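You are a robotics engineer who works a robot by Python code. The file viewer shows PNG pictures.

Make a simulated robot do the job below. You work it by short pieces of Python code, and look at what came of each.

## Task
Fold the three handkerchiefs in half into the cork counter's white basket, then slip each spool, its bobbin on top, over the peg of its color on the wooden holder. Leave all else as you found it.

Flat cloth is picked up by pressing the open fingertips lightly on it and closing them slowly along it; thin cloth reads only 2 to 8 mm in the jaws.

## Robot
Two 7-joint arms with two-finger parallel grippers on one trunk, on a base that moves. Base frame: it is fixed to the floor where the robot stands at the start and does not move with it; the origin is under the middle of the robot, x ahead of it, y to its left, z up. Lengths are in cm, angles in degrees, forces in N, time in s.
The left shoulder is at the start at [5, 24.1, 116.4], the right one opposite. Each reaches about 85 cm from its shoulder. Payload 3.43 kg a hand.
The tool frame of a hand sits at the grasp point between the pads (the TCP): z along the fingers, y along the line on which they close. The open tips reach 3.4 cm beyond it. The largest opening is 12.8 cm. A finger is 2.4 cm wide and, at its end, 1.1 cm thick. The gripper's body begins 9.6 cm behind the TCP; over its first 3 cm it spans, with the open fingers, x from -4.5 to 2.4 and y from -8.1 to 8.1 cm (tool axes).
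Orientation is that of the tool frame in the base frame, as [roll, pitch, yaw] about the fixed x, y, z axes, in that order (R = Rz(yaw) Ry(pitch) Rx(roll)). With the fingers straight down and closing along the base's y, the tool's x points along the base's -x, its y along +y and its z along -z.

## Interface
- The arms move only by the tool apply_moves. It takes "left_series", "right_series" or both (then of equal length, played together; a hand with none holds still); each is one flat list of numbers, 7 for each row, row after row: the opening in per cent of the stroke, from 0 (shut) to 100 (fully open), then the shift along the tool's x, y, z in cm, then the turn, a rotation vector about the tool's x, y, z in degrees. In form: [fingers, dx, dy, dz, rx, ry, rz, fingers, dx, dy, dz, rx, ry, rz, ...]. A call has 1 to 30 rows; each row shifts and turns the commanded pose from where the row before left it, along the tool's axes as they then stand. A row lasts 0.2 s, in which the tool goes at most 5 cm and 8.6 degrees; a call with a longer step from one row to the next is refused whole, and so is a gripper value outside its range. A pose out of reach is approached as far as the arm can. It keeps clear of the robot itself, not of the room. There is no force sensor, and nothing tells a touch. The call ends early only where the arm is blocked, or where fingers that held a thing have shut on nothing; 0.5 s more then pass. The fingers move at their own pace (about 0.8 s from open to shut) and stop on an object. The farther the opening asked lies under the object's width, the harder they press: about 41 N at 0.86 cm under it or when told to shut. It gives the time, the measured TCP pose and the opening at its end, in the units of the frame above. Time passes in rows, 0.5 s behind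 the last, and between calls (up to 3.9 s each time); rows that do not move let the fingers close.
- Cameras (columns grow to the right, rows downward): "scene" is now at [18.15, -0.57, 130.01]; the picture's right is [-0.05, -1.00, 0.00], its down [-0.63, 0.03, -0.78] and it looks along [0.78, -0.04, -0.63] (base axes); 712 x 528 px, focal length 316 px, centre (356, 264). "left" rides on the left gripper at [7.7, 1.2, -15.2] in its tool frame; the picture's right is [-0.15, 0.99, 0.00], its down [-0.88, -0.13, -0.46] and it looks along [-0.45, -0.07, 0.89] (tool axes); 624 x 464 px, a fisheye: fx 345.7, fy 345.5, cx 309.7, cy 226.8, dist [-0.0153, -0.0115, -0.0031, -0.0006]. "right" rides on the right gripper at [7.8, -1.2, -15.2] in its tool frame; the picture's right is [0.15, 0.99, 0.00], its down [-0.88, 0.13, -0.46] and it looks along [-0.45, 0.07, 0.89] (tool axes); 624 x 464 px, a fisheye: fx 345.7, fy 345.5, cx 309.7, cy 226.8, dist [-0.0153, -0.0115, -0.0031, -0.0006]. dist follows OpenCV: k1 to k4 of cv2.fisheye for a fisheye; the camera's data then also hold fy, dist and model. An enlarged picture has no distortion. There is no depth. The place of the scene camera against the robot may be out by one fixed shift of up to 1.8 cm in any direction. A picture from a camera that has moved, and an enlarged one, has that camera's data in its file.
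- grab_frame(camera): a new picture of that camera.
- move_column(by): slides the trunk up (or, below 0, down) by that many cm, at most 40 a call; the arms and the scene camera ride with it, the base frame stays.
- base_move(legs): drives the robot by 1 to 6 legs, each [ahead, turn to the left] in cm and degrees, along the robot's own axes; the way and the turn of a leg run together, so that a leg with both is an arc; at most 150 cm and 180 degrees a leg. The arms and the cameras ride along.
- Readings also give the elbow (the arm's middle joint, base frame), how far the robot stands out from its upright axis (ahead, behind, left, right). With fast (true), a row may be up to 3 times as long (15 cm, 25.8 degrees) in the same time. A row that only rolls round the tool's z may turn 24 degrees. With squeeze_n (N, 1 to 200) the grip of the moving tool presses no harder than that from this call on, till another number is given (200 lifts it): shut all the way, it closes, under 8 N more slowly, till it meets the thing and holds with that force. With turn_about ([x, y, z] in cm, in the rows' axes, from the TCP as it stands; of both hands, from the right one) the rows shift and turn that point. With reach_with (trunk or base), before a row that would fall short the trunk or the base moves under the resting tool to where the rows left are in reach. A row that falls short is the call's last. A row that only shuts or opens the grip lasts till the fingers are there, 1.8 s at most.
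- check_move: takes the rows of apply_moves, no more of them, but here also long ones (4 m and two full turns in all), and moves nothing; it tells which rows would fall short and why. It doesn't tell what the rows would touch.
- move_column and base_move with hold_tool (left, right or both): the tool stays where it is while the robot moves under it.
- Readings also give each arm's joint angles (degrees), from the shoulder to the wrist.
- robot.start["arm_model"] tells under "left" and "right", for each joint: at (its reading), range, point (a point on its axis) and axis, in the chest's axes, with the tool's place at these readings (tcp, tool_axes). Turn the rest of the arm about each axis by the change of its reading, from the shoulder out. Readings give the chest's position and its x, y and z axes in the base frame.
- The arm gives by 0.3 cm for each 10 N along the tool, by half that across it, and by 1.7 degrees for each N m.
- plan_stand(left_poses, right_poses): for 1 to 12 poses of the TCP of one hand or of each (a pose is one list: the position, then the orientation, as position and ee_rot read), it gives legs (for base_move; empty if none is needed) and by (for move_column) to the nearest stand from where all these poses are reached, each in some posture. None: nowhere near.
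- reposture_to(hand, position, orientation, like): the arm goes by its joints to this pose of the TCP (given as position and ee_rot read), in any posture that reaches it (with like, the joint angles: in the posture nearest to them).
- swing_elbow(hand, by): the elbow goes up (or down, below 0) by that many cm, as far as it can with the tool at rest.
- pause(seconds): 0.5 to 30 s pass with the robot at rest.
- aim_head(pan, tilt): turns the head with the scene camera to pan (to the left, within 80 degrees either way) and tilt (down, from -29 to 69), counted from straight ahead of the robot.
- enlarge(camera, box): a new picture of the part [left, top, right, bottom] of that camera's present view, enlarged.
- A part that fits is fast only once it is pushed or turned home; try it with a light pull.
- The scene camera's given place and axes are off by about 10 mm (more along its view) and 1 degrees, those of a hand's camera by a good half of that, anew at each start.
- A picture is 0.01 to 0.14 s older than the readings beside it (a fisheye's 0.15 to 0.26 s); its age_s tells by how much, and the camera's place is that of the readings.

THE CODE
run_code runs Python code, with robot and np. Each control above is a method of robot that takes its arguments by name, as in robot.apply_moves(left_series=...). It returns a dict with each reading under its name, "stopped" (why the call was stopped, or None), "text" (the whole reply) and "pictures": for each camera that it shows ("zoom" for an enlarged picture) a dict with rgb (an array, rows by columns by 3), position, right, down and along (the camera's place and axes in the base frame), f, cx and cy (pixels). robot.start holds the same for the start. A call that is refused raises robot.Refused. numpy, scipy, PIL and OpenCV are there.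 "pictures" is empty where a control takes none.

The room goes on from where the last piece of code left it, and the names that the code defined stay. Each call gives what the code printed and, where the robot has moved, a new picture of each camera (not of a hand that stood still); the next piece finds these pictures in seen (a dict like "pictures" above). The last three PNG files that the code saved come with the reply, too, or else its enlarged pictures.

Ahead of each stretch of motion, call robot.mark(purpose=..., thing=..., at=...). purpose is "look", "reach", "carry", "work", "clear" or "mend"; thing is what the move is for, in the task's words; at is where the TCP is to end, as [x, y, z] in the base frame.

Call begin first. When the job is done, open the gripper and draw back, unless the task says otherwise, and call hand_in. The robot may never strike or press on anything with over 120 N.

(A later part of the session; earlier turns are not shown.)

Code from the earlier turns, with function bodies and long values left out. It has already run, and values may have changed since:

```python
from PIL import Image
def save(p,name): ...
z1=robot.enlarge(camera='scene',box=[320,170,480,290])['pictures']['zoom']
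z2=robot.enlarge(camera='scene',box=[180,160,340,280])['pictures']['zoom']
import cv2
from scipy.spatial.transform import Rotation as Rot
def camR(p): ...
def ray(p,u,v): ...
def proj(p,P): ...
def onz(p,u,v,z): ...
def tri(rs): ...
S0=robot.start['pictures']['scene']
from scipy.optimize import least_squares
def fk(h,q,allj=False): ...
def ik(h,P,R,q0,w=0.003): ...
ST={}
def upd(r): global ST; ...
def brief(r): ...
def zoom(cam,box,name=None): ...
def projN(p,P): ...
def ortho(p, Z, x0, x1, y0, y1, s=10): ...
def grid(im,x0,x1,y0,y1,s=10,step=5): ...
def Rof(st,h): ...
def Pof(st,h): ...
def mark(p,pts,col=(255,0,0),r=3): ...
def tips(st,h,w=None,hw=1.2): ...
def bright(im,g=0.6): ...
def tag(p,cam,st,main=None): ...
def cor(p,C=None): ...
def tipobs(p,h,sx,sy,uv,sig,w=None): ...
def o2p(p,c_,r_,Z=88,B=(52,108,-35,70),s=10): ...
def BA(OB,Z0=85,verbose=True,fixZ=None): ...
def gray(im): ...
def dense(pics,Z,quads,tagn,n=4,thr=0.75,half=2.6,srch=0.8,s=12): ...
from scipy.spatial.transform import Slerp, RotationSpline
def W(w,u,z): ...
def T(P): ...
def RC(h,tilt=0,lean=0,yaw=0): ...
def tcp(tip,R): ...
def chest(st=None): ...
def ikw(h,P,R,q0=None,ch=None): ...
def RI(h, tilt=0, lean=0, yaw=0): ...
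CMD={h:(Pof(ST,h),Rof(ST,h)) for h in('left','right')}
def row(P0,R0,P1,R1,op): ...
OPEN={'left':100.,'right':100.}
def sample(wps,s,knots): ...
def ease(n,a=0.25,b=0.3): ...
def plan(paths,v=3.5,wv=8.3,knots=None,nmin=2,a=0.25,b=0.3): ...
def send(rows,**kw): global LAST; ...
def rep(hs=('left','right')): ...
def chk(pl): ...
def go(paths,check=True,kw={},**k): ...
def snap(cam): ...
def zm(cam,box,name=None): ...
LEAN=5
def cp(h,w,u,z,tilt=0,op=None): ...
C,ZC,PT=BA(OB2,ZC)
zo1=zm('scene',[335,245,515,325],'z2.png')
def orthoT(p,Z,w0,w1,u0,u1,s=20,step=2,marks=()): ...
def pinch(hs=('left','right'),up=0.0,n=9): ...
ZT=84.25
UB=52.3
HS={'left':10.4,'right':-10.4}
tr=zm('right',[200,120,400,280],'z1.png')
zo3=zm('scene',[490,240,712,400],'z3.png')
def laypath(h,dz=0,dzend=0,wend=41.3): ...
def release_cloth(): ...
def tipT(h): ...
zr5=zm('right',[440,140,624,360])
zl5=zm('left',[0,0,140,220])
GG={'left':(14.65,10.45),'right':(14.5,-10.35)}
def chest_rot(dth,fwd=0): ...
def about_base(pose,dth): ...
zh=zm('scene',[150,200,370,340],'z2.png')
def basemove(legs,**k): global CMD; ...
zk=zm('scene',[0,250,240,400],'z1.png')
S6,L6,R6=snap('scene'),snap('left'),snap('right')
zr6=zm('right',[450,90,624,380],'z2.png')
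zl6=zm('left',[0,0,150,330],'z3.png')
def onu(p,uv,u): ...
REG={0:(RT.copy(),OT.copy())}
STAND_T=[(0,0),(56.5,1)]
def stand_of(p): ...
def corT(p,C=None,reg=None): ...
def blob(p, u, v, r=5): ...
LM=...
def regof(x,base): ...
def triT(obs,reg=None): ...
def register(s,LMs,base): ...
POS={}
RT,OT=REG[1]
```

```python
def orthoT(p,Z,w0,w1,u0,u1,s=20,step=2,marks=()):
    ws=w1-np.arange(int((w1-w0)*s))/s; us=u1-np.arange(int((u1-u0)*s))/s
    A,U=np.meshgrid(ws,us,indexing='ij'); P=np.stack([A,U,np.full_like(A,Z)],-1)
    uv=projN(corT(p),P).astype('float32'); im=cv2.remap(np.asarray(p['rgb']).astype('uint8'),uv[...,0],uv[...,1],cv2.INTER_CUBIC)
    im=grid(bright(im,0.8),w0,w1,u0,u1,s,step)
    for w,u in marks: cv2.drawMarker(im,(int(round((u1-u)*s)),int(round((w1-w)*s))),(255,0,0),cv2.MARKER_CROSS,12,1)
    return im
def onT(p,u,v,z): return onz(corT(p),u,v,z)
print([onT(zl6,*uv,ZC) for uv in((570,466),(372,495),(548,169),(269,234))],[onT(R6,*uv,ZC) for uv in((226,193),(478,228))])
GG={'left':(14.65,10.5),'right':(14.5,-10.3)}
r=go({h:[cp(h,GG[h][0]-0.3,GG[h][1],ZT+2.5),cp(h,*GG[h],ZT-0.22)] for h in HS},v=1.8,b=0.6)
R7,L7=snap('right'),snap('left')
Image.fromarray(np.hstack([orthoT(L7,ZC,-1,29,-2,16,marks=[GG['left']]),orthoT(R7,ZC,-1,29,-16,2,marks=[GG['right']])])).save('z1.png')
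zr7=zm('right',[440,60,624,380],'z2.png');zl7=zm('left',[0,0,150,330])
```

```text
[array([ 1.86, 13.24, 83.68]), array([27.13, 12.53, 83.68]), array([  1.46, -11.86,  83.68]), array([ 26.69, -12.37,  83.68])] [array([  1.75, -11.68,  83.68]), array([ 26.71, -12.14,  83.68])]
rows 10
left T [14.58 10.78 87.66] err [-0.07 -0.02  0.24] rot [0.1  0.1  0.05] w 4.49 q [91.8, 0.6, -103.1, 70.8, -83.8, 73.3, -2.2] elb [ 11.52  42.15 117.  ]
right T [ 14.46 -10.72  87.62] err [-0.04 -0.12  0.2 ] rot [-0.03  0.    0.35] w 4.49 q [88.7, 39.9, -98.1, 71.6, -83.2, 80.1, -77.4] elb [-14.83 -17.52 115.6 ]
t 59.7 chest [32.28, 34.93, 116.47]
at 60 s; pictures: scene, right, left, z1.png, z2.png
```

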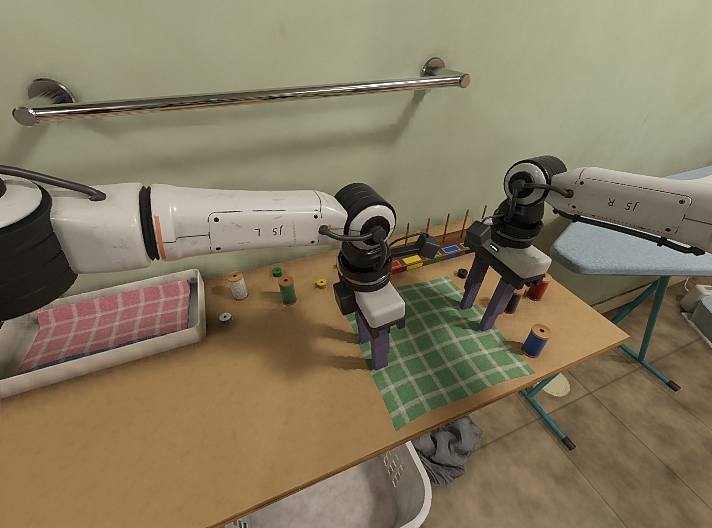

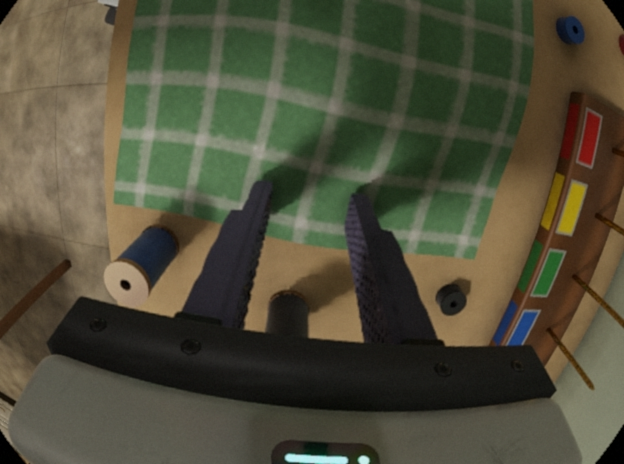

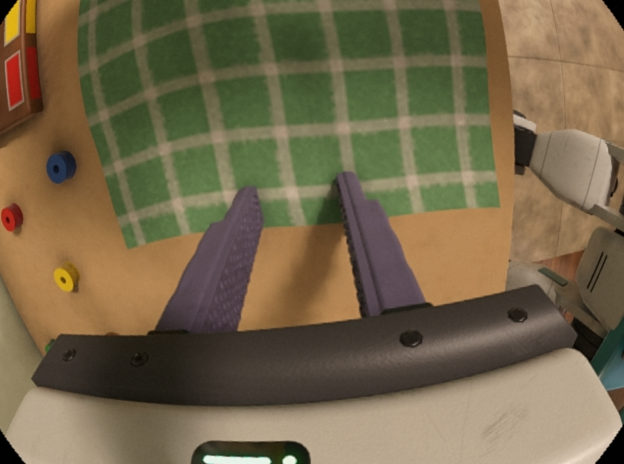

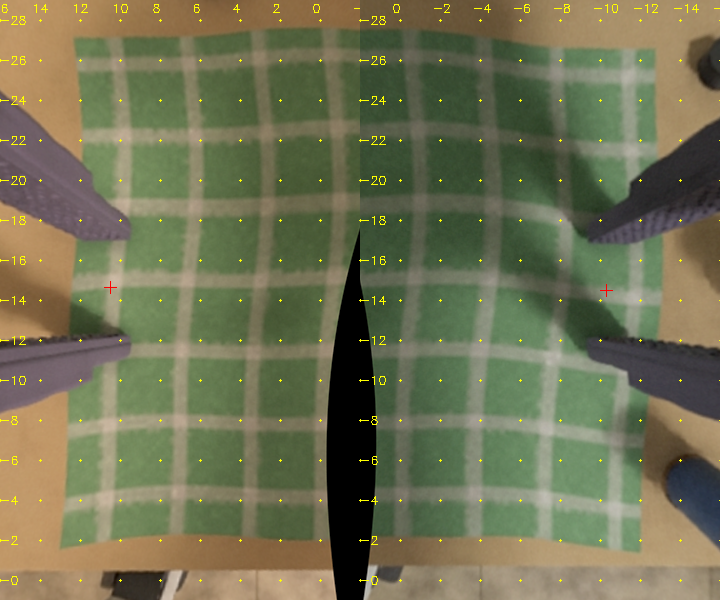

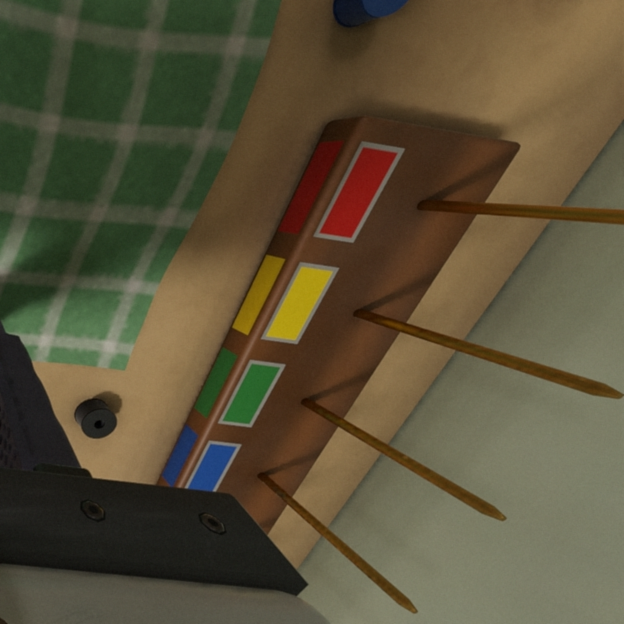

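```python
print(ST['robot x, y, heading'],ST['chest axes'],S6['st']['robot x, y, heading'],S6['st']['chest axes'],S6['st']['chest position'])
S7=snap('scene'); zs7=zm('scene',[400,190,600,380])
robot.mark(purpose='work',thing='green handkerchief',at=[float(x) for x in CMD['left'][0]])
r=pinch()
if min(ST['left_width'],ST['right_width'])>0.08:
    robot.mark(purpose='carry',thing='green handkerchief',at=[float(x) for x in cp('left',40,UB+10.4,87.5,32)[0]])
    paths={h:[cp(h,*GG[h],90),cp(h,GG[h][0]-0.3,GG[h][1]+0.8,96.5,2),cp(h,GG[h][0]-2,GG[h][1]+6,100.3,10)] for h in HS}
    r=go(paths,v=2.6,wv=5,b=0.35)
```

```text
[32.15, 34.71, -23.7] [[0.9135, -0.4068, 0.0007], [0.4068, 0.9135, -0.0002], [-0.0006, 0.0004, 1.0]] [32.16, 34.72, -23.7] [[0.9137, -0.4064, -0.0001], [0.4064, 0.9137, -0.0005], [0.0003, 0.0004, 1.0]] [32.35, 34.93, 116.45]
left T [14.57 10.74 87.65] err [-0.08 -0.06  0.23] rot [-0.19  0.   -0.15] w 0.2 q [91.7, 0.5, -102.9, 70.3, -83.5, 73.5, -2.5] elb [ 11.53  42.05 116.9 ]
right T [ 14.46 -10.65  87.62] err [-0.04 -0.05  0.2 ] rot [ 0.1  -0.1  -0.05] w 0.0 q [88.7, 39.7, -98.0, 71.6, -83.3, 80.3, -77.7] elb [-14.73 -17.51 115.6 ]
t 63.7 chest [32.27, 34.94, 116.46]
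at 64 s; pictures: scene, right, left, 123_zoom.png
```

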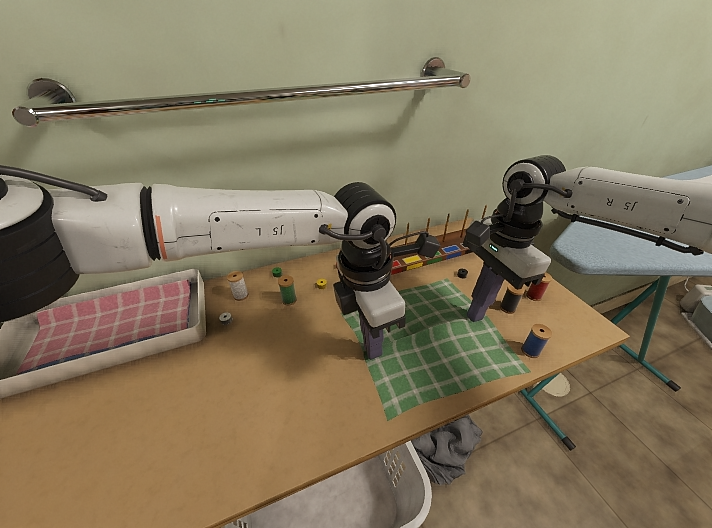

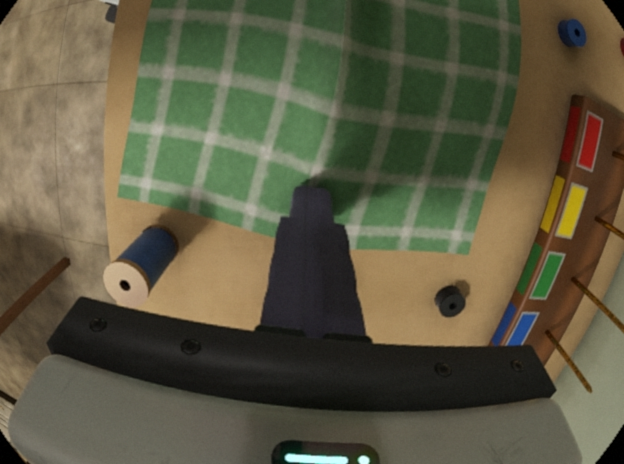

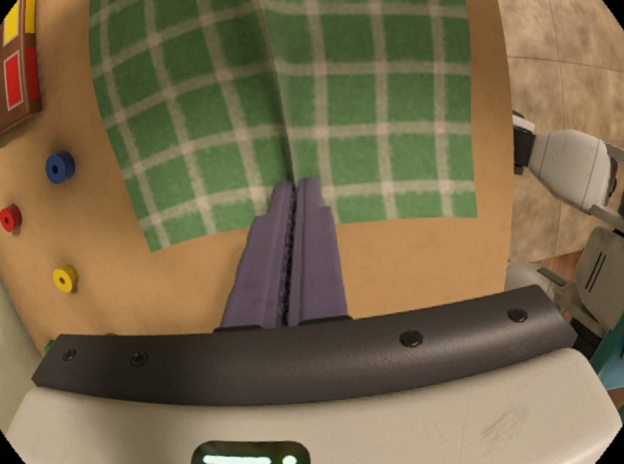

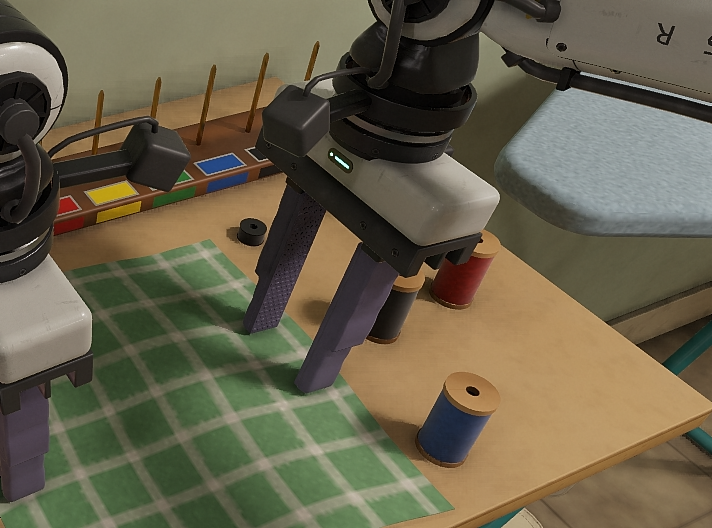

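```python
R8,L8=snap('right'),snap('left')
Image.fromarray(np.hstack([orthoT(L8,ZC,-1,29,-2,16,marks=[GG['left']]),orthoT(R8,ZC,-1,29,-16,2,marks=[GG['right']])])).save('z1.png')
_=zm('scene',[340,260,540,420],'z2.png')
t2=zm('right',[210,100,410,280]);Image.fromarray(bright(t2['rgb'])).save('z3.png')
```

```text
at 64 s; pictures: z1.png, z2.png, z3.png
```

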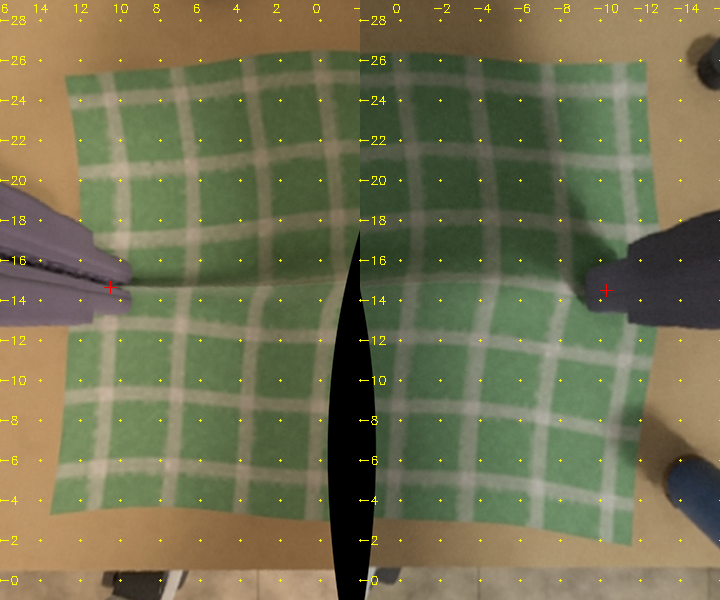

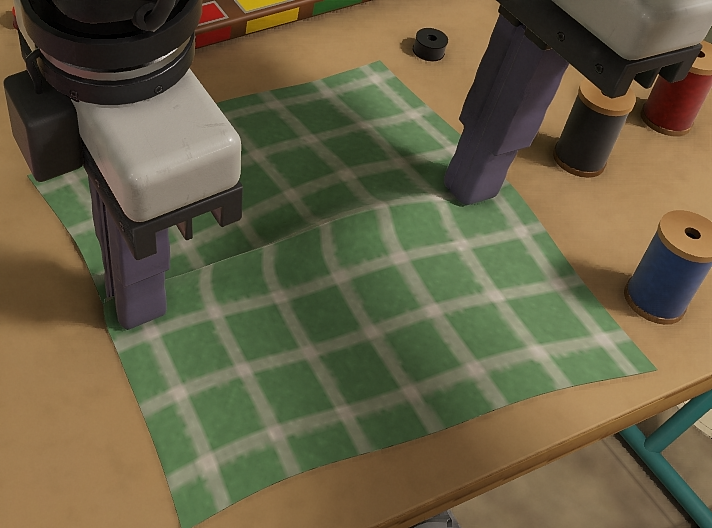

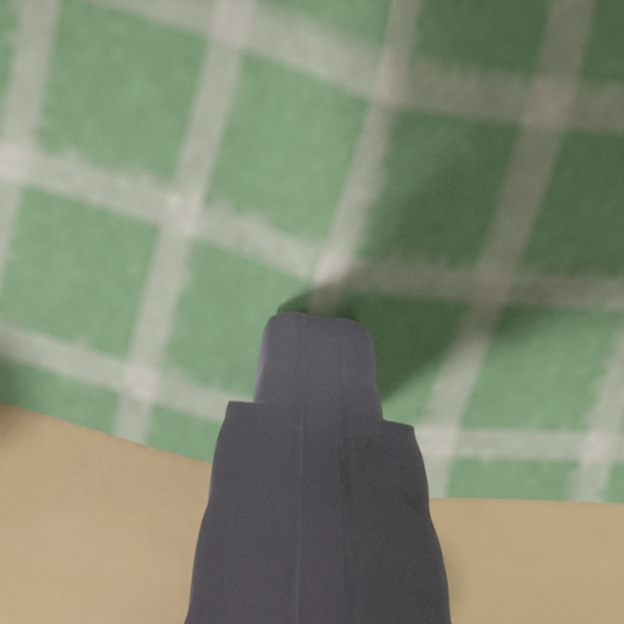

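```python
robot.mark(purpose='mend',thing='green handkerchief',at=[float(x) for x in cp('right',13.9,-10.1,ZT)[0]])
r=go({'right':[cp('right',14.5,-10.3,ZT+0.9,0,0),cp('right',14.2,-10.2,ZT+2.2,0,25),cp('right',13.9,-10.1,ZT+2.2,0,38)]},v=0.8,knots=[0,1,2,3],nmin=5)
R8=snap('right')
Image.fromarray(orthoT(R8,ZC,-1,29,-16,2,marks=[(13.9,-10.1)])).save('z1.png')
_=zm('scene',[340,260,540,420],'z2.png')
r=go({'right':[cp('right',13.9,-10.1,ZT-0.3)]},v=0.8,b=0.6)
r=pinch(('right',))
_=zm('scene',[340,260,540,420],'z3.png')
```

```text
rows 7
right T [ 13.85 -10.45  89.92] err [-0.05 -0.05  0.08] rot [ 0.01 -0.3  -0.15] w 4.9 q [90.9, 41.4, -97.3, 74.8, -82.9, 82.6, -76.1] elb [-15.49 -17.99 116.6 ]
t 65.2 chest [32.29, 34.92, 116.45]
rows 5
right T [ 13.89 -10.45  87.62] err [-0.01 -0.06  0.28] rot [ 0.01 -0.3  -0.15] w 4.9 q [88.6, 40.9, -97.7, 74.0, -84.0, 80.2, -76.4] elb [-15.3  -17.87 115.6 ]
t 66.3 chest [32.28, 34.92, 116.46]
right T [ 13.93 -10.44  87.63] err [ 0.03 -0.04  0.29] rot [-0.11  0.2   0.15] w 0.2 q [88.4, 41.0, -97.5, 73.7, -83.7, 80.1, -76.6] elb [-15.4  -17.88 115.5 ]
t 70.4 chest [32.27, 34.95, 116.46]
at 70 s; pictures: scene, right, z1.png, z2.png, z3.png
```

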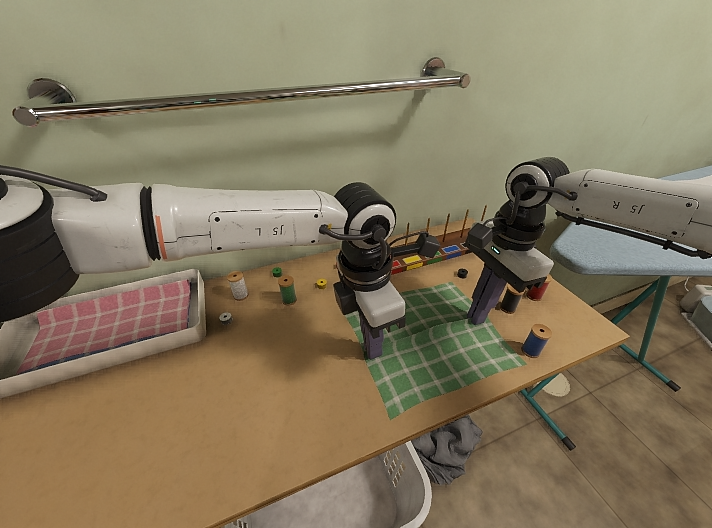

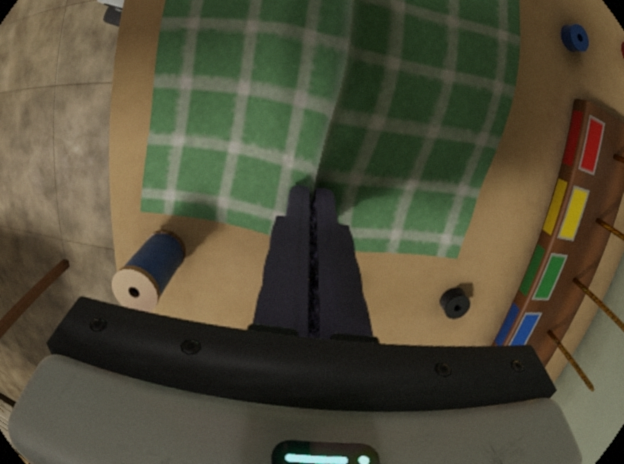

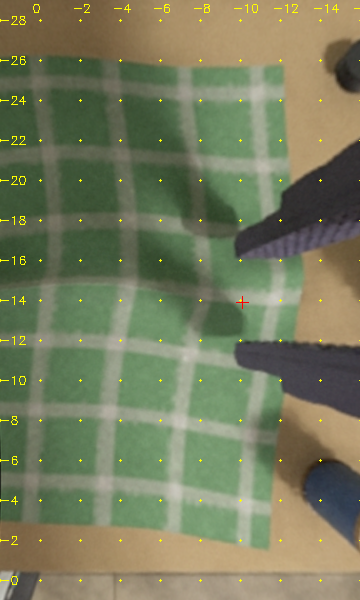

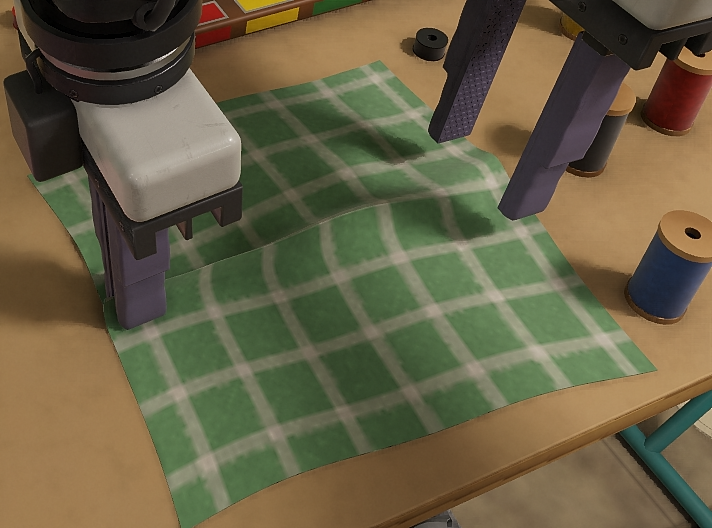

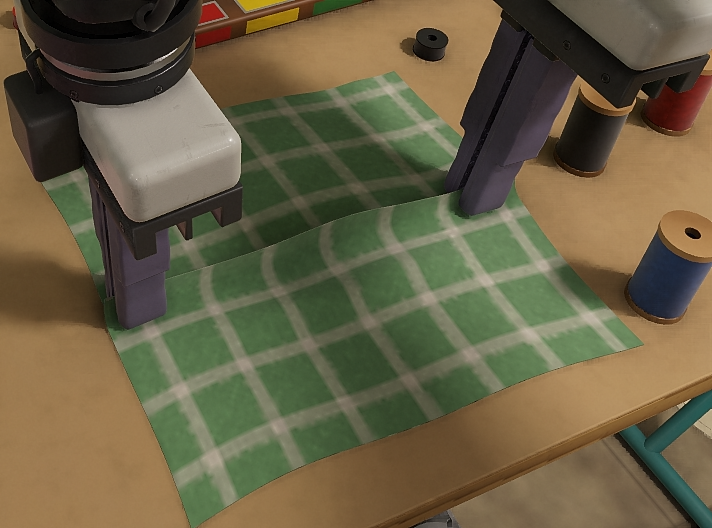

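```python
GG={'left':(14.65,10.5),'right':(13.9,-10.1)}
robot.mark(purpose='carry',thing='green handkerchief',at=[float(x) for x in cp('left',40,UB+10.4,87.5,32)[0]])
paths={h:[cp(h,*GG[h],90),cp(h,GG[h][0]-0.3,GG[h][1]+0.8,96.5,2),cp(h,GG[h][0]-2,GG[h][1]+6,100.3,10)] for h in HS}
r=go(paths,v=2.6,wv=5,b=0.35)
zs8=zm('scene',[440,230,620,380],'z1.png')
if min(ST['left_width'],ST['right_width'])>0.08:
    r=basemove([[0,22.5]]); rep()
```

```text
rows 10
left T [ 12.    16.73 103.66] err [-0.06 -0.07  0.02] rot [-0.14 -0.21  0.11] w 0.2 q [110.9, 11.9, -95.1, 94.7, -80.3, 84.8, 10.2] elb [ 11.31  48.56 127.3 ]
right T [ 11.22  -4.47 103.66] err [-0.09 -0.07  0.02] rot [0.14 0.07 0.03] w 0.2 q [105.1, 48.4, -91.9, 96.4, -79.5, 87.1, -60.3] elb [-19.44 -19.67 122.2 ]
t 72.8 chest [32.33, 34.89, 116.51]
base T [-29.81  32.22 116.51] heading 5.4092893684375545 t 75.4
left T [ 14.76  34.39 103.64] err [0. 0. 0.] rot [0. 0. 0.] w 0.2 q [110.8, 11.8, -95.1, 94.6, -80.4, 84.8, 10.1] elb [  1.56  63.4  127.3 ]
right T [ 22.4   14.6  103.64] err [0. 0. 0.] rot [0. 0. 0.] w 0.2 q [105.0, 48.5, -91.9, 96.4, -79.6, 87.1, -60.3] elb [  0.18 -11.47 122.2 ]
t 75.4 chest [32.31, 34.84, 116.51]
at 76 s; pictures: scene, right, left, z1.png
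```

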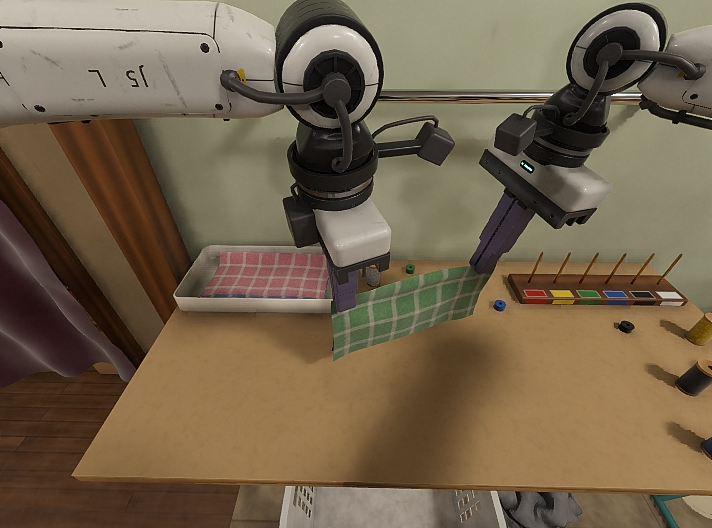

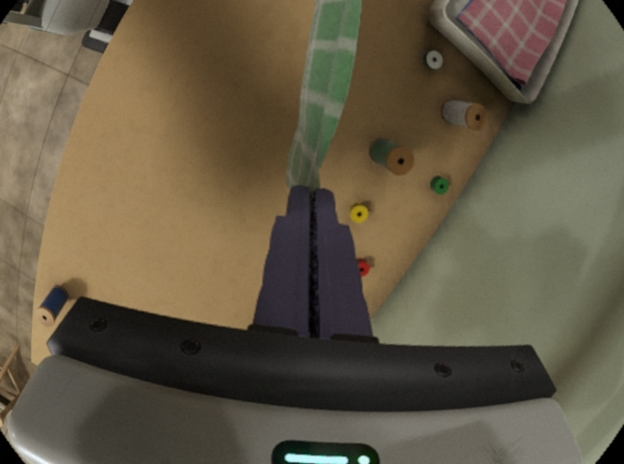

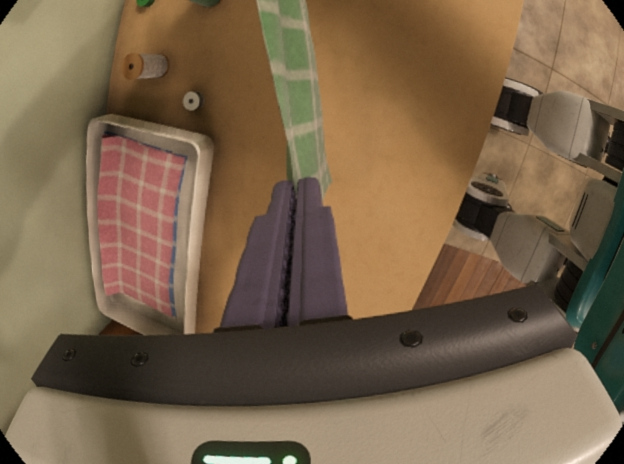

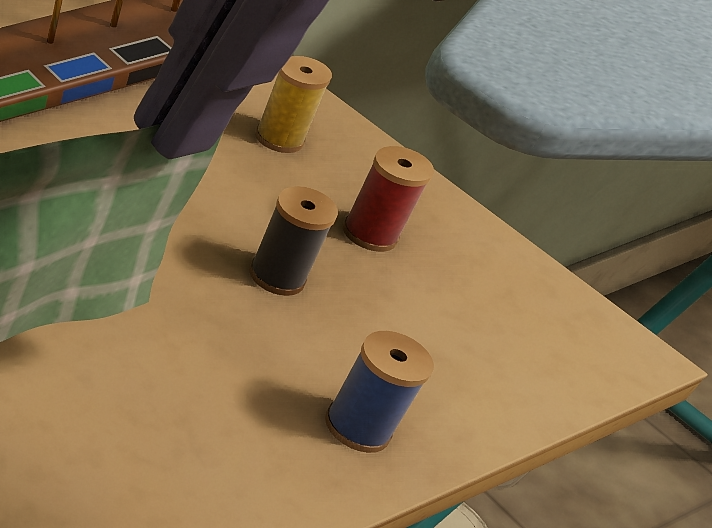

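```python
STAND_T.append((74.5,2)); REG[2]=REG[0]
S9,L9,R9=snap('scene'),snap('left'),snap('right')
zr9=zm('right',[330,30,530,300]); zl9=zm('left',[90,20,250,180]); zs9=zm('scene',[480,235,712,400])
def autoobs(p,names,s,r=None):
    out={}
    for n in names:
        uv=proj(corT(p),POS[n]); hh,ww=p['rgb'].shape[:2]
        if not(12<uv[0]<ww-12 and 12<uv[1]<hh-12): continue
        out[n]=uv
    return out
def show(p,names,name=None):
    im=bright(p['rgb'],0.8).copy()
    for n,uv in autoobs(p,names,0).items(): cv2.drawMarker(im,(int(round(uv[0])),int(round(uv[1]))),(255,0,255),cv2.MARKER_CROSS,7,1)
    if name: Image.fromarray(im).save(name)
    return im
show(zr9,POS,'z1.png');show(zl9,POS,'z2.png');show(zs9,POS,'z3.png');
```

```text
at 77 s; pictures: z1.png, z2.png, z3.png
```

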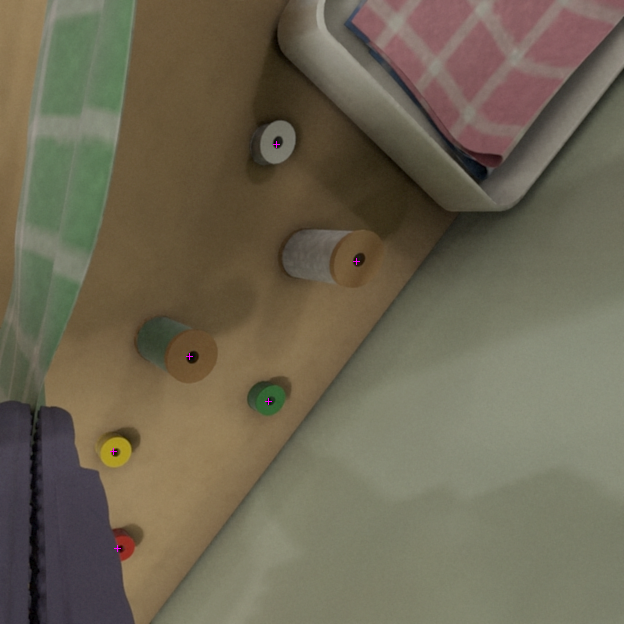

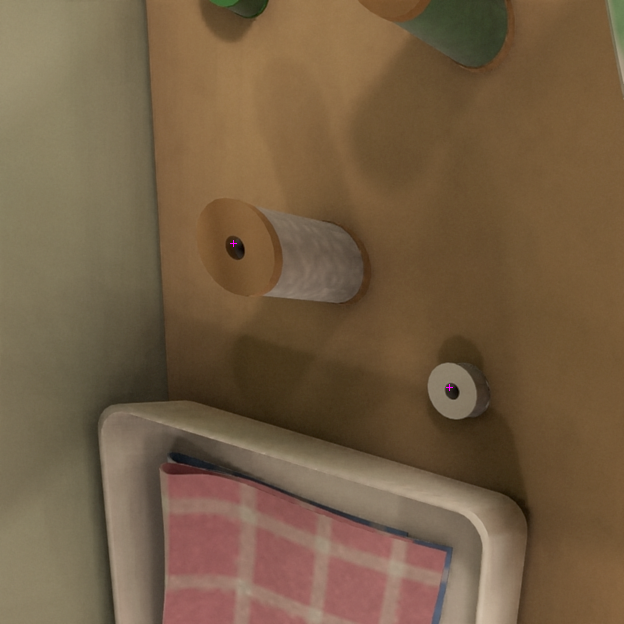

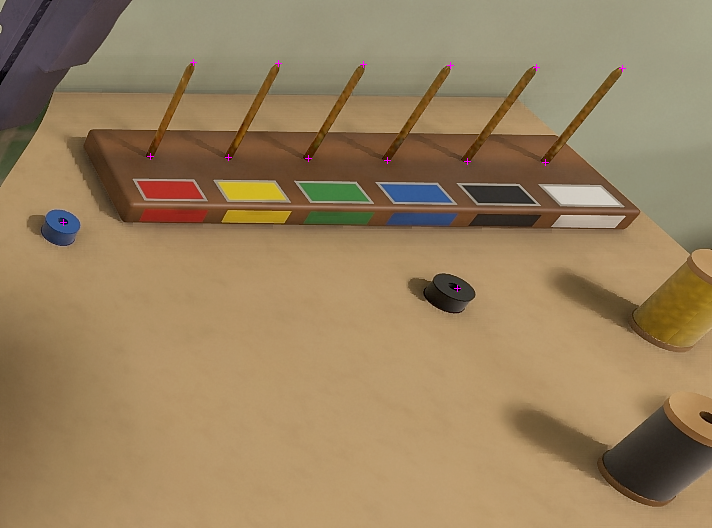

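```python
STAND=2; RT,OT=REG[0]
def cpy(h,w,u,z,tilt,yaw,lineyaw,half,op=None):
    s=1 if h=='left' else -1; a=np.radians(lineyaw); R=RI(h,tilt,LEAN,yaw)
    return (tcp(W(w-s*half*np.sin(a),u+s*half*np.cos(a),z),R),R,OPEN[h] if op is None else op)
tl_,tr_=tipT('left'),tipT('right'); half=np.linalg.norm(tl_-tr_)/2; mid=(tl_+tr_)/2; ly=np.degrees(np.arctan2(-(tl_-tr_)[0],(tl_-tr_)[1]))
print(tl_,tr_,half,ly)
def lay3(h):
    return [cpy(h,w,UB,z,t,1,0.5,half) for w,z,t in[(28.9,100.1,29),(29.5,96.6,28),(32.4,93.2,28),(36,89.8,30),(39.9,87.1,32)]]
paths={h:[cpy(h,mid[0]+1,mid[1]+9,100.3,15,16,14,half),cpy(h,22,mid[1]+19,100.3,21,7,6,half),cpy(h,25,UB,100.3,28,1,0.5,half)] for h in HS}
r=go(paths,v=2.8,wv=5,b=0.35)
if min(ST['left_width'],ST['right_width'])>0.08:
    r=go({h:lay3(h) for h in HS},v=1.3,wv=4,a=0.12,b=0.15)
zh=zm('scene',[150,200,370,340],'z2.png')
R4=snap('right');L4=snap('left')
Image.fromarray(np.hstack([orthoT(L4,85.2,25,47,52,70,s=25),orthoT(R4,85.2,25,47,35,53,s=25)])).save('z1.png')
```

```text
[ 15.29  34.53 100.3 ] [ 22.95  15.37 100.3 ] 10.316187750804183 21.783674631476035
rows 13
left T [ 23.32  62.99 103.28] err [ 0.01  0.1  -0.01] rot [0.01 0.1  0.  ] w 0.2 q [107.2, 56.9, -98.4, 103.1, -94.5, 69.5, -47.6] elb [-11.81  82.81 121.7 ]
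right T [ 23.54  41.71 103.23] err [ 0.04  0.05 -0.06] rot [ 0.1  -0.03 -0.18] w 0.2 q [106.2, 6.0, -96.1, 85.2, -100.8, 79.0, -5.6] elb [  7.27   9.94 125.01]
t 80.2 chest [32.33, 34.88, 116.5]
rows 20
left T [38.   62.97 89.96] err [-0.01  0.09 -0.01] rot [-0.1   0.16 -0.05] w 0.2 q [88.2, 34.9, -100.1, 64.1, -97.0, 48.4, -62.0] elb [ -2.3   74.89 115.3 ]
right T [38.16 41.78 89.87] err [-0.04  0.12 -0.1 ] rot [ 0.01  0.04 -0.14] w 0.2 q [88.0, -5.8, -103.1, 44.7, -108.6, 58.4, -27.3] elb [  7.38  16.29 115.  ]
t 85.0 chest [32.33, 34.9, 116.53]
at 85 s; pictures: scene, right, left, z2.png, z1.png
```

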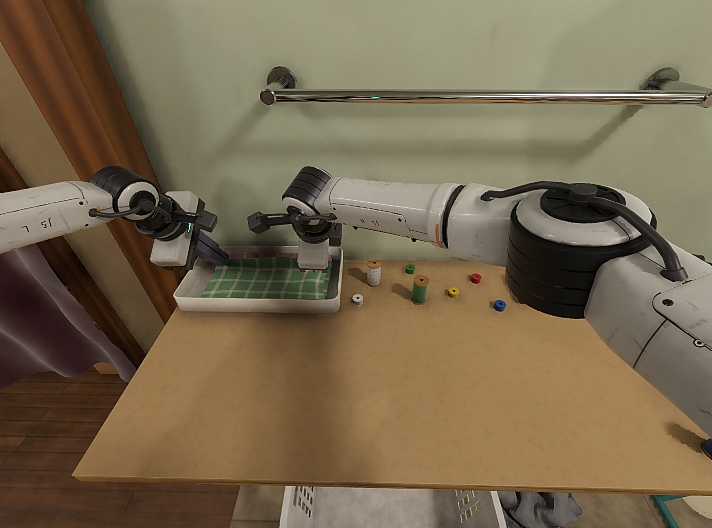

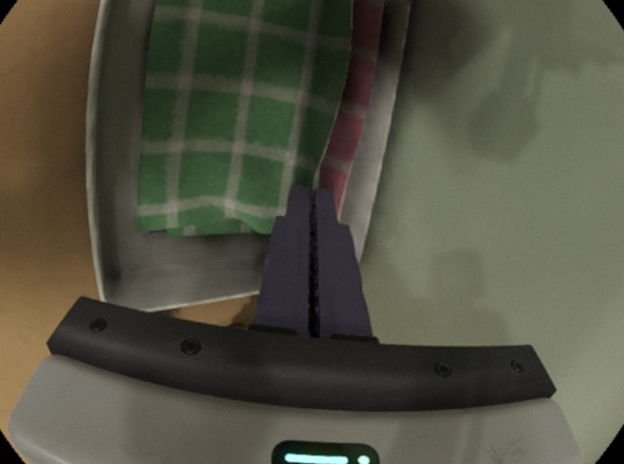

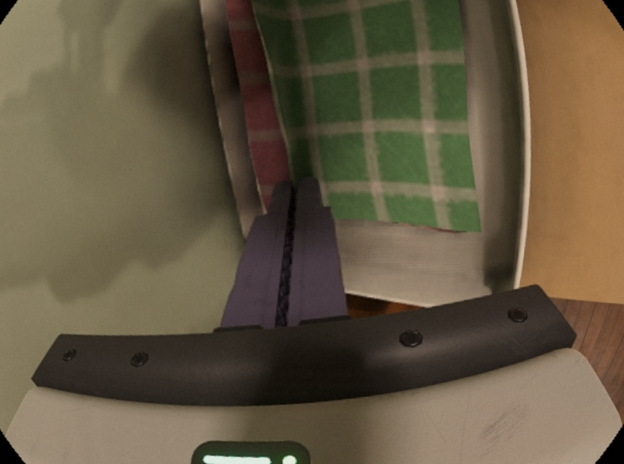

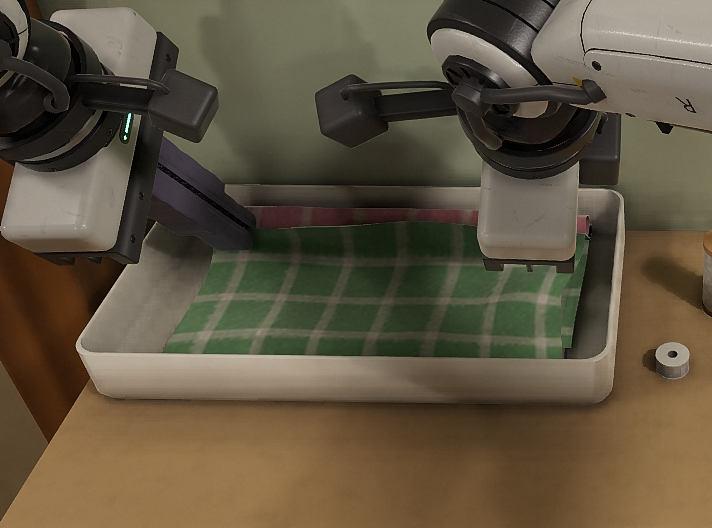

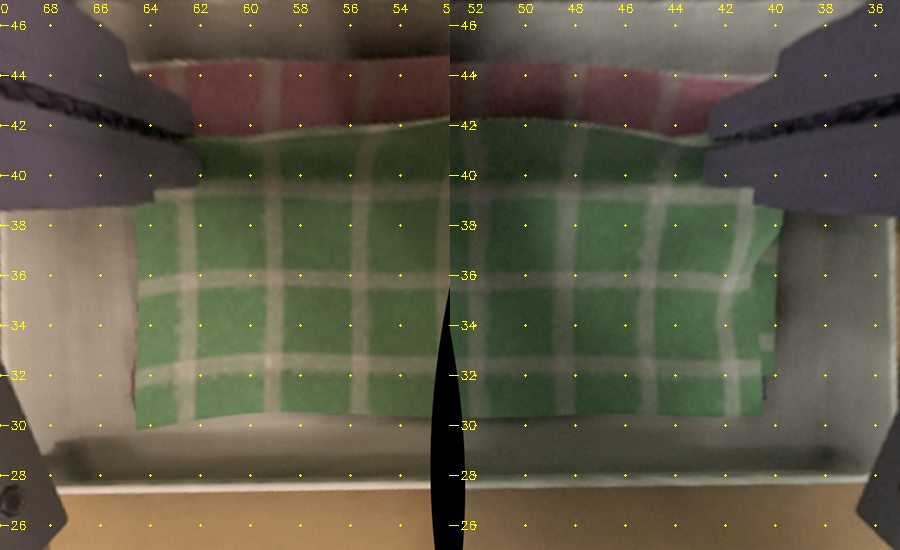

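```python
def toolray(p,u,v):
    o,d=ray(cor(p),u,v); h=p['cam']; R=Rof(p['st'],h); return R.T@(o-Pof(p['st'],h)),R.T@d
def ontool(p,u,v,x):
    o,d=toolray(p,u,v); return o+d*(x-o[0])/d[0]
for uv in [(283,310),(277,366),(246,368),(228,470),(188,620),(418,310),(428,390),(461,395),(480,490),(512,620)]: print(uv,ontool(tr,*uv,1.1))
POS['sp_blue']=onT(zs8,399,355,88.88); POS['sp_red']=onT(zs8,405,163,88.88)
print(POS['sp_blue'],POS['sp_red'],onT(zs8,308,205,88.88),onT(zs8,306,70,88.88),onT(R7,125,285,88.88))
print('flange',np.linalg.norm(onT(zo1,293,242,88.88)-onT(zo1,354,242,88.88)),'hole',np.linalg.norm(onT(zo1,316,240,88.88)-onT(zo1,331,240,88.88)),'thread',np.linalg.norm(onT(zo1,288,290,86)-onT(zo1,345,290,86)))
print('bobbin',np.linalg.norm(onT(zo1,431,283,84.7)-onT(zo1,473,283,84.7)),'hole',np.linalg.norm(onT(zo1,446,283,84.7)-onT(zo1,458,283,84.7)))
print('pole foot',onT(R6,92,262,0),triT([(R6,92,262),(R7,67,262)]))
print('board nose',[onT(S7,550,245,z) for z in(75,85,92)],[onT(S7,712,270,z) for z in(75,85,92)],[onT(S0,620,206,z) for z in(75,85,92)],[onT(S7,640,190,z) for z in(75,85,92)])
print('feet',onT(S0,537,472,0),onT(S0,505,378,0),onT(S7,571,447,0),onT(S7,676,388,0),'table corner',onT(S7,630,336,83.6))
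Image.fromarray(bright(R6['rgb'])).save('z1.png')
```

```text
(283, 310) [ 1.1  -1.24  1.84]
(277, 366) [ 1.1  -1.2  -0.53]
(246, 368) [ 1.1  -1.68 -0.75]
(228, 470) [ 1.1  -1.64 -3.86]
(188, 620) [ 1.1  -1.74 -6.88]
(418, 310) [1.1  1.31 2.77]
(428, 390) [ 1.1   1.25 -0.66]
(461, 395) [ 1.1   1.78 -0.68]
(480, 490) [ 1.1   1.75 -3.54]
(512, 620) [ 1.1   1.79 -6.25]
[  4.86 -14.32  88.88] [ 14.69 -25.13  88.88] [ 14.1  -17.77  88.88] [ 23.35 -26.39  88.88] [  4.79 -14.64  88.88]
flange 2.9331930767470786 hole 0.722607967752523 thread 2.811938858696461
bobbin 2.1461861059193255 hole 0.6131960291395318
pole foot [-75.83 -75.12   0.  ] (array([-71.77, -71.24,   5.51]), [0.3, 0.3])
board nose [array([ 34.27, -55.21,  75.  ]), array([ 25.36, -40.34,  85.  ]), array([ 19.13, -29.94,  92.  ])] [array([  9.68, -85.62,  75.  ]), array([  5.3 , -65.16,  85.  ]), array([  2.23, -50.83,  92.  ])] [array([ 61.12, -92.99,  75.  ]), array([ 42.27, -76.93,  85.  ]), array([ 29.08, -65.7 ,  92.  ])] [array([  48.01, -115.72,   75.  ]), array([ 36.57, -89.72,  85.  ]), array([ 28.56, -71.51,  92.  ])]
feet [  2.35 -68.39   0.  ] [ 39.24 -68.65   0.  ] [  0.72 -67.92   0.  ] [   0.87 -130.81    0.  ] table corner [  0.53 -33.05  83.6 ]
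at 85 s; pictures: z1.png
```

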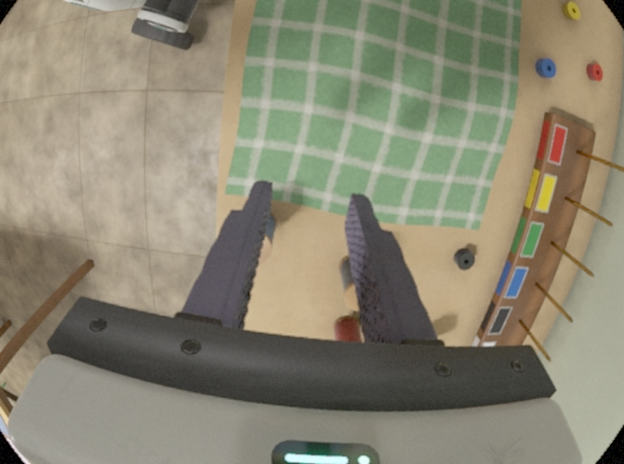

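```python
def RS(yaw=0,tilt=45):
    t=np.radians(tilt); R=np.array([[np.cos(t),0,np.sin(t)],[0,-1,0],[np.sin(t),0,-np.cos(t)]]).T
    return RT@Rot.from_euler('z',yaw,degrees=True).as_matrix()@R
def standch(w,u,hd): return W(w,u,116.45),RT@Rot.from_euler('z',hd,degrees=True).as_matrix()
def test(ch,h,name,yaw,z):
    R=RS(yaw); P=W(*POS[name][:2],z)-2.2*R[:,2]
    q,e=ikw(h,P,R,[90,30,-95,80,-100,60,0],ch); return q,e
jobs=[('left','sp_white',10,86.1),('left','pg_white',-15,96),('left','pg_white',-15,87.7),('left','sp_green',0,86.1),('left','pg_green',0,87.7),('left','bo_green',10,85.5),('left','bo_white',10,85.5),
('left','pg_blue',-10,92),('right','pg_blue',0,87.7),('right','pg_black',0,87.7),('right','sp_blue',50,86.1),('right','sp_black',20,86.1),('right','sp_red',10,86.1),('right','pg_yellow',5,87.7),('right','pg_red',10,87.7),('right','pg_red',10,96)]
for st in[(-30.5,-3,-8),(-30.5,-6,-4),(-30.5,0,-14),(-30.5,-6,-12)]:
    print(st)
    for j in jobs:
        q,e=test(standch(*st),*j); print('  ',j,np.round(q).astype(int),round(e,1))
```

```text
(-30.5, -3, -8)
   ('left', 'sp_white', 10, 86.1) [  71   63  -87   96 -143   54   70] 0.0
   ('left', 'pg_white', -15, 96) [  88  -21  -91   35 -129   60   60] 0.2
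   ('left', 'pg_white', -15, 87.7) [  77  -21  -90   33 -140   54   63] 0.6
   ('left', 'sp_green', 0, 86.1) [  68   63  -86  110 -148   58   73] 0.0
   ('left', 'pg_green', 0, 87.7) [  79    3  -94   68 -144   73   84] 0.0
   ('left', 'bo_green', 10, 85.5) [  72   48  -86   86 -145   59   73] 0.0
   ('left', 'bo_white', 10, 85.5) [  71   75  -92  107 -147   51   75] 0.0
   ('left', 'pg_blue', -10, 92) [  84    0  -93   65 -137   68   74] 0.0
   ('right', 'pg_blue', 0, 87.7) [  75   19  -87   80 -143   61   65] 0.0
   ('right', 'pg_black', 0, 87.7) [  74   26  -86   82 -142   58   61] 0.0
   ('right', 'sp_blue', 50, 86.1) [  62   62  -91  139 -140   42   31] 0.0
   ('right', 'sp_black', 20, 86.1) [  59   49  -84  130 -155   64   61] 0.0
   ('right', 'sp_red', 10, 86.1) [  60   58  -85  132 -157   63   68] 0.0
   ('right', 'pg_yellow', 5, 87.7) [  77    6  -90   71 -143   61   66] 0.0
   ('right', 'pg_red', 10, 87.7) [  77   -1  -91   65 -140   58   63] 0.0
   ('right', 'pg_red', 10, 96) [  87    0  -90   69 -131   63   61] 0.0
(-30.5, -6, -4)
   ('left', 'sp_white', 10, 86.1) [  72   60  -86   90 -140   50   64] 0.0
   ('left', 'pg_white', -15, 96) [  90  -21  -96   38 -123   58   60] 0.0
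   ('left', 'pg_white', -15, 87.7) [  77  -21  -90   35 -139   54   61] 0.4
   ('left', 'sp_green', 0, 86.1) [  68   61  -85  106 -146   55   67] 0.0
   ('left', 'pg_green', 0, 87.7) [  79    3  -93   69 -144   71   81] 0.0
   ('left', 'bo_green', 10, 85.5) [  72   45  -86   81 -143   56   68] 0.0
   ('left', 'bo_white', 10, 85.5) [  70   71  -90  102 -143   48   69] 0.0
   ('left', 'pg_blue', -10, 92) [  84    0  -92   66 -137   66   72] 0.0
   ('right', 'pg_blue', 0, 87.7) [  75   21  -87   83 -145   65   69] 0.0
   ('right', 'pg_black', 0, 87.7) [  74   29  -86   86 -144   62   66] 0.0
   ('right', 'sp_blue', 50, 86.1) [  58   60  -89  142 -148   48   40] 0.0
   ('right', 'sp_black', 20, 86.1) [  58   48  -85  133 -158   69   67] 0.0
   ('right', 'sp_red', 10, 86.1) [  60   58  -86  135 -160   69   74] 0.0
   ('right', 'pg_yellow', 5, 87.7) [  77    7  -90   73 -144   64   70] 0.0
   ('right', 'pg_red', 10, 87.7) [  77    0  -91   66 -142   60   67] 0.0
   ('right', 'pg_red', 10, 96) [  87    1  -90   70 -132   65   64] 0.0
(-30.5, 0, -14)
   ('left', 'sp_white', 10, 86.1) [  72   70  -90  102 -146   56   77] 0.0
   ('left', 'pg_white', -15, 96) [  91  -19 -100   34 -121   60   64] 0.0
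   ('left', 'pg_white', -15, 87.7) [  78  -21  -93   28 -137   55   64] 0.1
   ('left', 'sp_green', 0, 86.1) [  69   68  -89  115 -151   62   80] 0.0
   ('left', 'pg_green', 0, 87.7) [  79    7  -94   70 -144   76   87] 0.0
   ('left', 'bo_green', 10, 85.5) [  71   54  -87   92 -147   63   79] 0.0
   ('left', 'bo_white', 10, 85.5) [  74   81  -97  114 -150   54   83] 0.0
   ('left', 'pg_blue', -10, 92) [  84    3  -93   67 -138   70   77] 0.0
   ('right', 'pg_blue', 0, 87.7) [  76   14  -88   73 -140   56   59] 0.0
   ('right', 'pg_black', 0, 87.7) [  76   21  -87   75 -137   53   54] 0.0
   ('right', 'sp_blue', 50, 86.1) [  67   60  -94  134 -128   38   20] 0.0
   ('right', 'sp_black', 20, 86.1) [  61   47  -83  126 -150   58   54] 0.0
   ('right', 'sp_red', 10, 86.1) [  61   56  -84  127 -151   58   60] 0.0
   ('right', 'pg_yellow', 5, 87.7) [  77    1  -91   66 -140   56   61] 0.0
   ('right', 'pg_red', 10, 87.7) [  78   -5  -92   61 -137   53   57] 0.0
   ('right', 'pg_red', 10, 96) [  88   -4  -91   65 -128   59   55] 0.0
(-30.5, -6, -12)
   ('left', 'sp_white', 10, 86.1) [  73   73  -91   98 -141   49   70] 0.0
   ('left', 'pg_white', -15, 96) [  90   -6  -95   55 -129   65   69] 0.0
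   ('left', 'pg_white', -15, 87.7) [  81   -8  -97   51 -137   59   72] 0.0
   ('left', 'sp_green', 0, 86.1) [  71   74  -91  113 -148   53   74] 0.0
   ('left', 'pg_green', 0, 87.7) [  77   15  -91   80 -147   76   85] 0.0
   ('left', 'bo_green', 10, 85.5) [  71   59  -87   90 -144   56   73] 0.0
   ('left', 'bo_white', 10, 85.5) [  76   85  -99  108 -146   45   75] 0.0
   ('left', 'pg_blue', -10, 92) [  82   12  -90   77 -141   72   76] 0.0
   ('right', 'pg_blue', 0, 87.7) [  76    9  -89   72 -142   60   65] 0.0
   ('right', 'pg_black', 0, 87.7) [  76   16  -88   76 -141   58   61] 0.0
   ('right', 'sp_blue', 50, 86.1) [  61   50  -89  136 -140   48   32] 0.0
   ('right', 'sp_black', 20, 86.1) [  60   38  -84  126 -155   68   60] 0.0
   ('right', 'sp_red', 10, 86.1) [  60   47  -84  129 -157   68   67] 0.0
   ('right', 'pg_yellow', 5, 87.7) [  78   -6  -93   61 -140   58   65] 0.0
   ('right', 'pg_red', 10, 87.7) [  79  -13  -95   53 -136   53   61] 0.0
   ('right', 'pg_red', 10, 96) [  89  -12  -93   58 -127   59   59] 0.0
at 85 s; pictures: none, as the robot has not moved
```

```python
robot.mark(purpose='clear',thing='green handkerchief',at=[float(x) for x in W(20,62,101)])
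release_cloth()
def mid(R1,R2,a): return Slerp([0,1],Rot.from_matrix([R1,R2]))([a]).as_matrix()[0]
endp={'left':(W(19.5,62,101),RS(8),38),'right':(W(23,14,101),RS(12),38)}
paths={}
for h in HS:
    t=tipT(h); p1=cp(h,t[0]-2,t[1],t[2]+3.5,31,14); p2=cp(h,30,t[1]-(0 if h=='left' else 4),96,32,20)
    paths[h]=[p1,(p2[0],mid(p2[1],endp[h][1],0.15),20),endp[h]]
r=go(paths,v=3.2,wv=8,a=0.3)
zh=zm('scene',[160,215,360,330],'z1.png')
Sa,La,Ra=snap('scene'),snap('left'),snap('right')
```

```text
rows 19
left T [ 19.49  62.05 101.  ] err [-0.01  0.05  0.  ] rot [ 0.01  0.   -0.21] w 4.78 q [96.0, 63.2, -93.9, 127.9, -129.8, 73.8, 74.1] elb [-14.11  84.47 117.9 ]
right T [ 22.99  14.13 101.01] err [-0.01  0.13  0.01] rot [-0.23 -0.3  -0.07] w 4.78 q [97.0, 63.8, -94.7, 129.9, -127.4, 68.6, 67.7] elb [ -4.79 -17.02 118.1 ]
t 90.3 chest [32.33, 34.9, 116.35]
at 90 s; pictures: scene, right, left, z1.png
```

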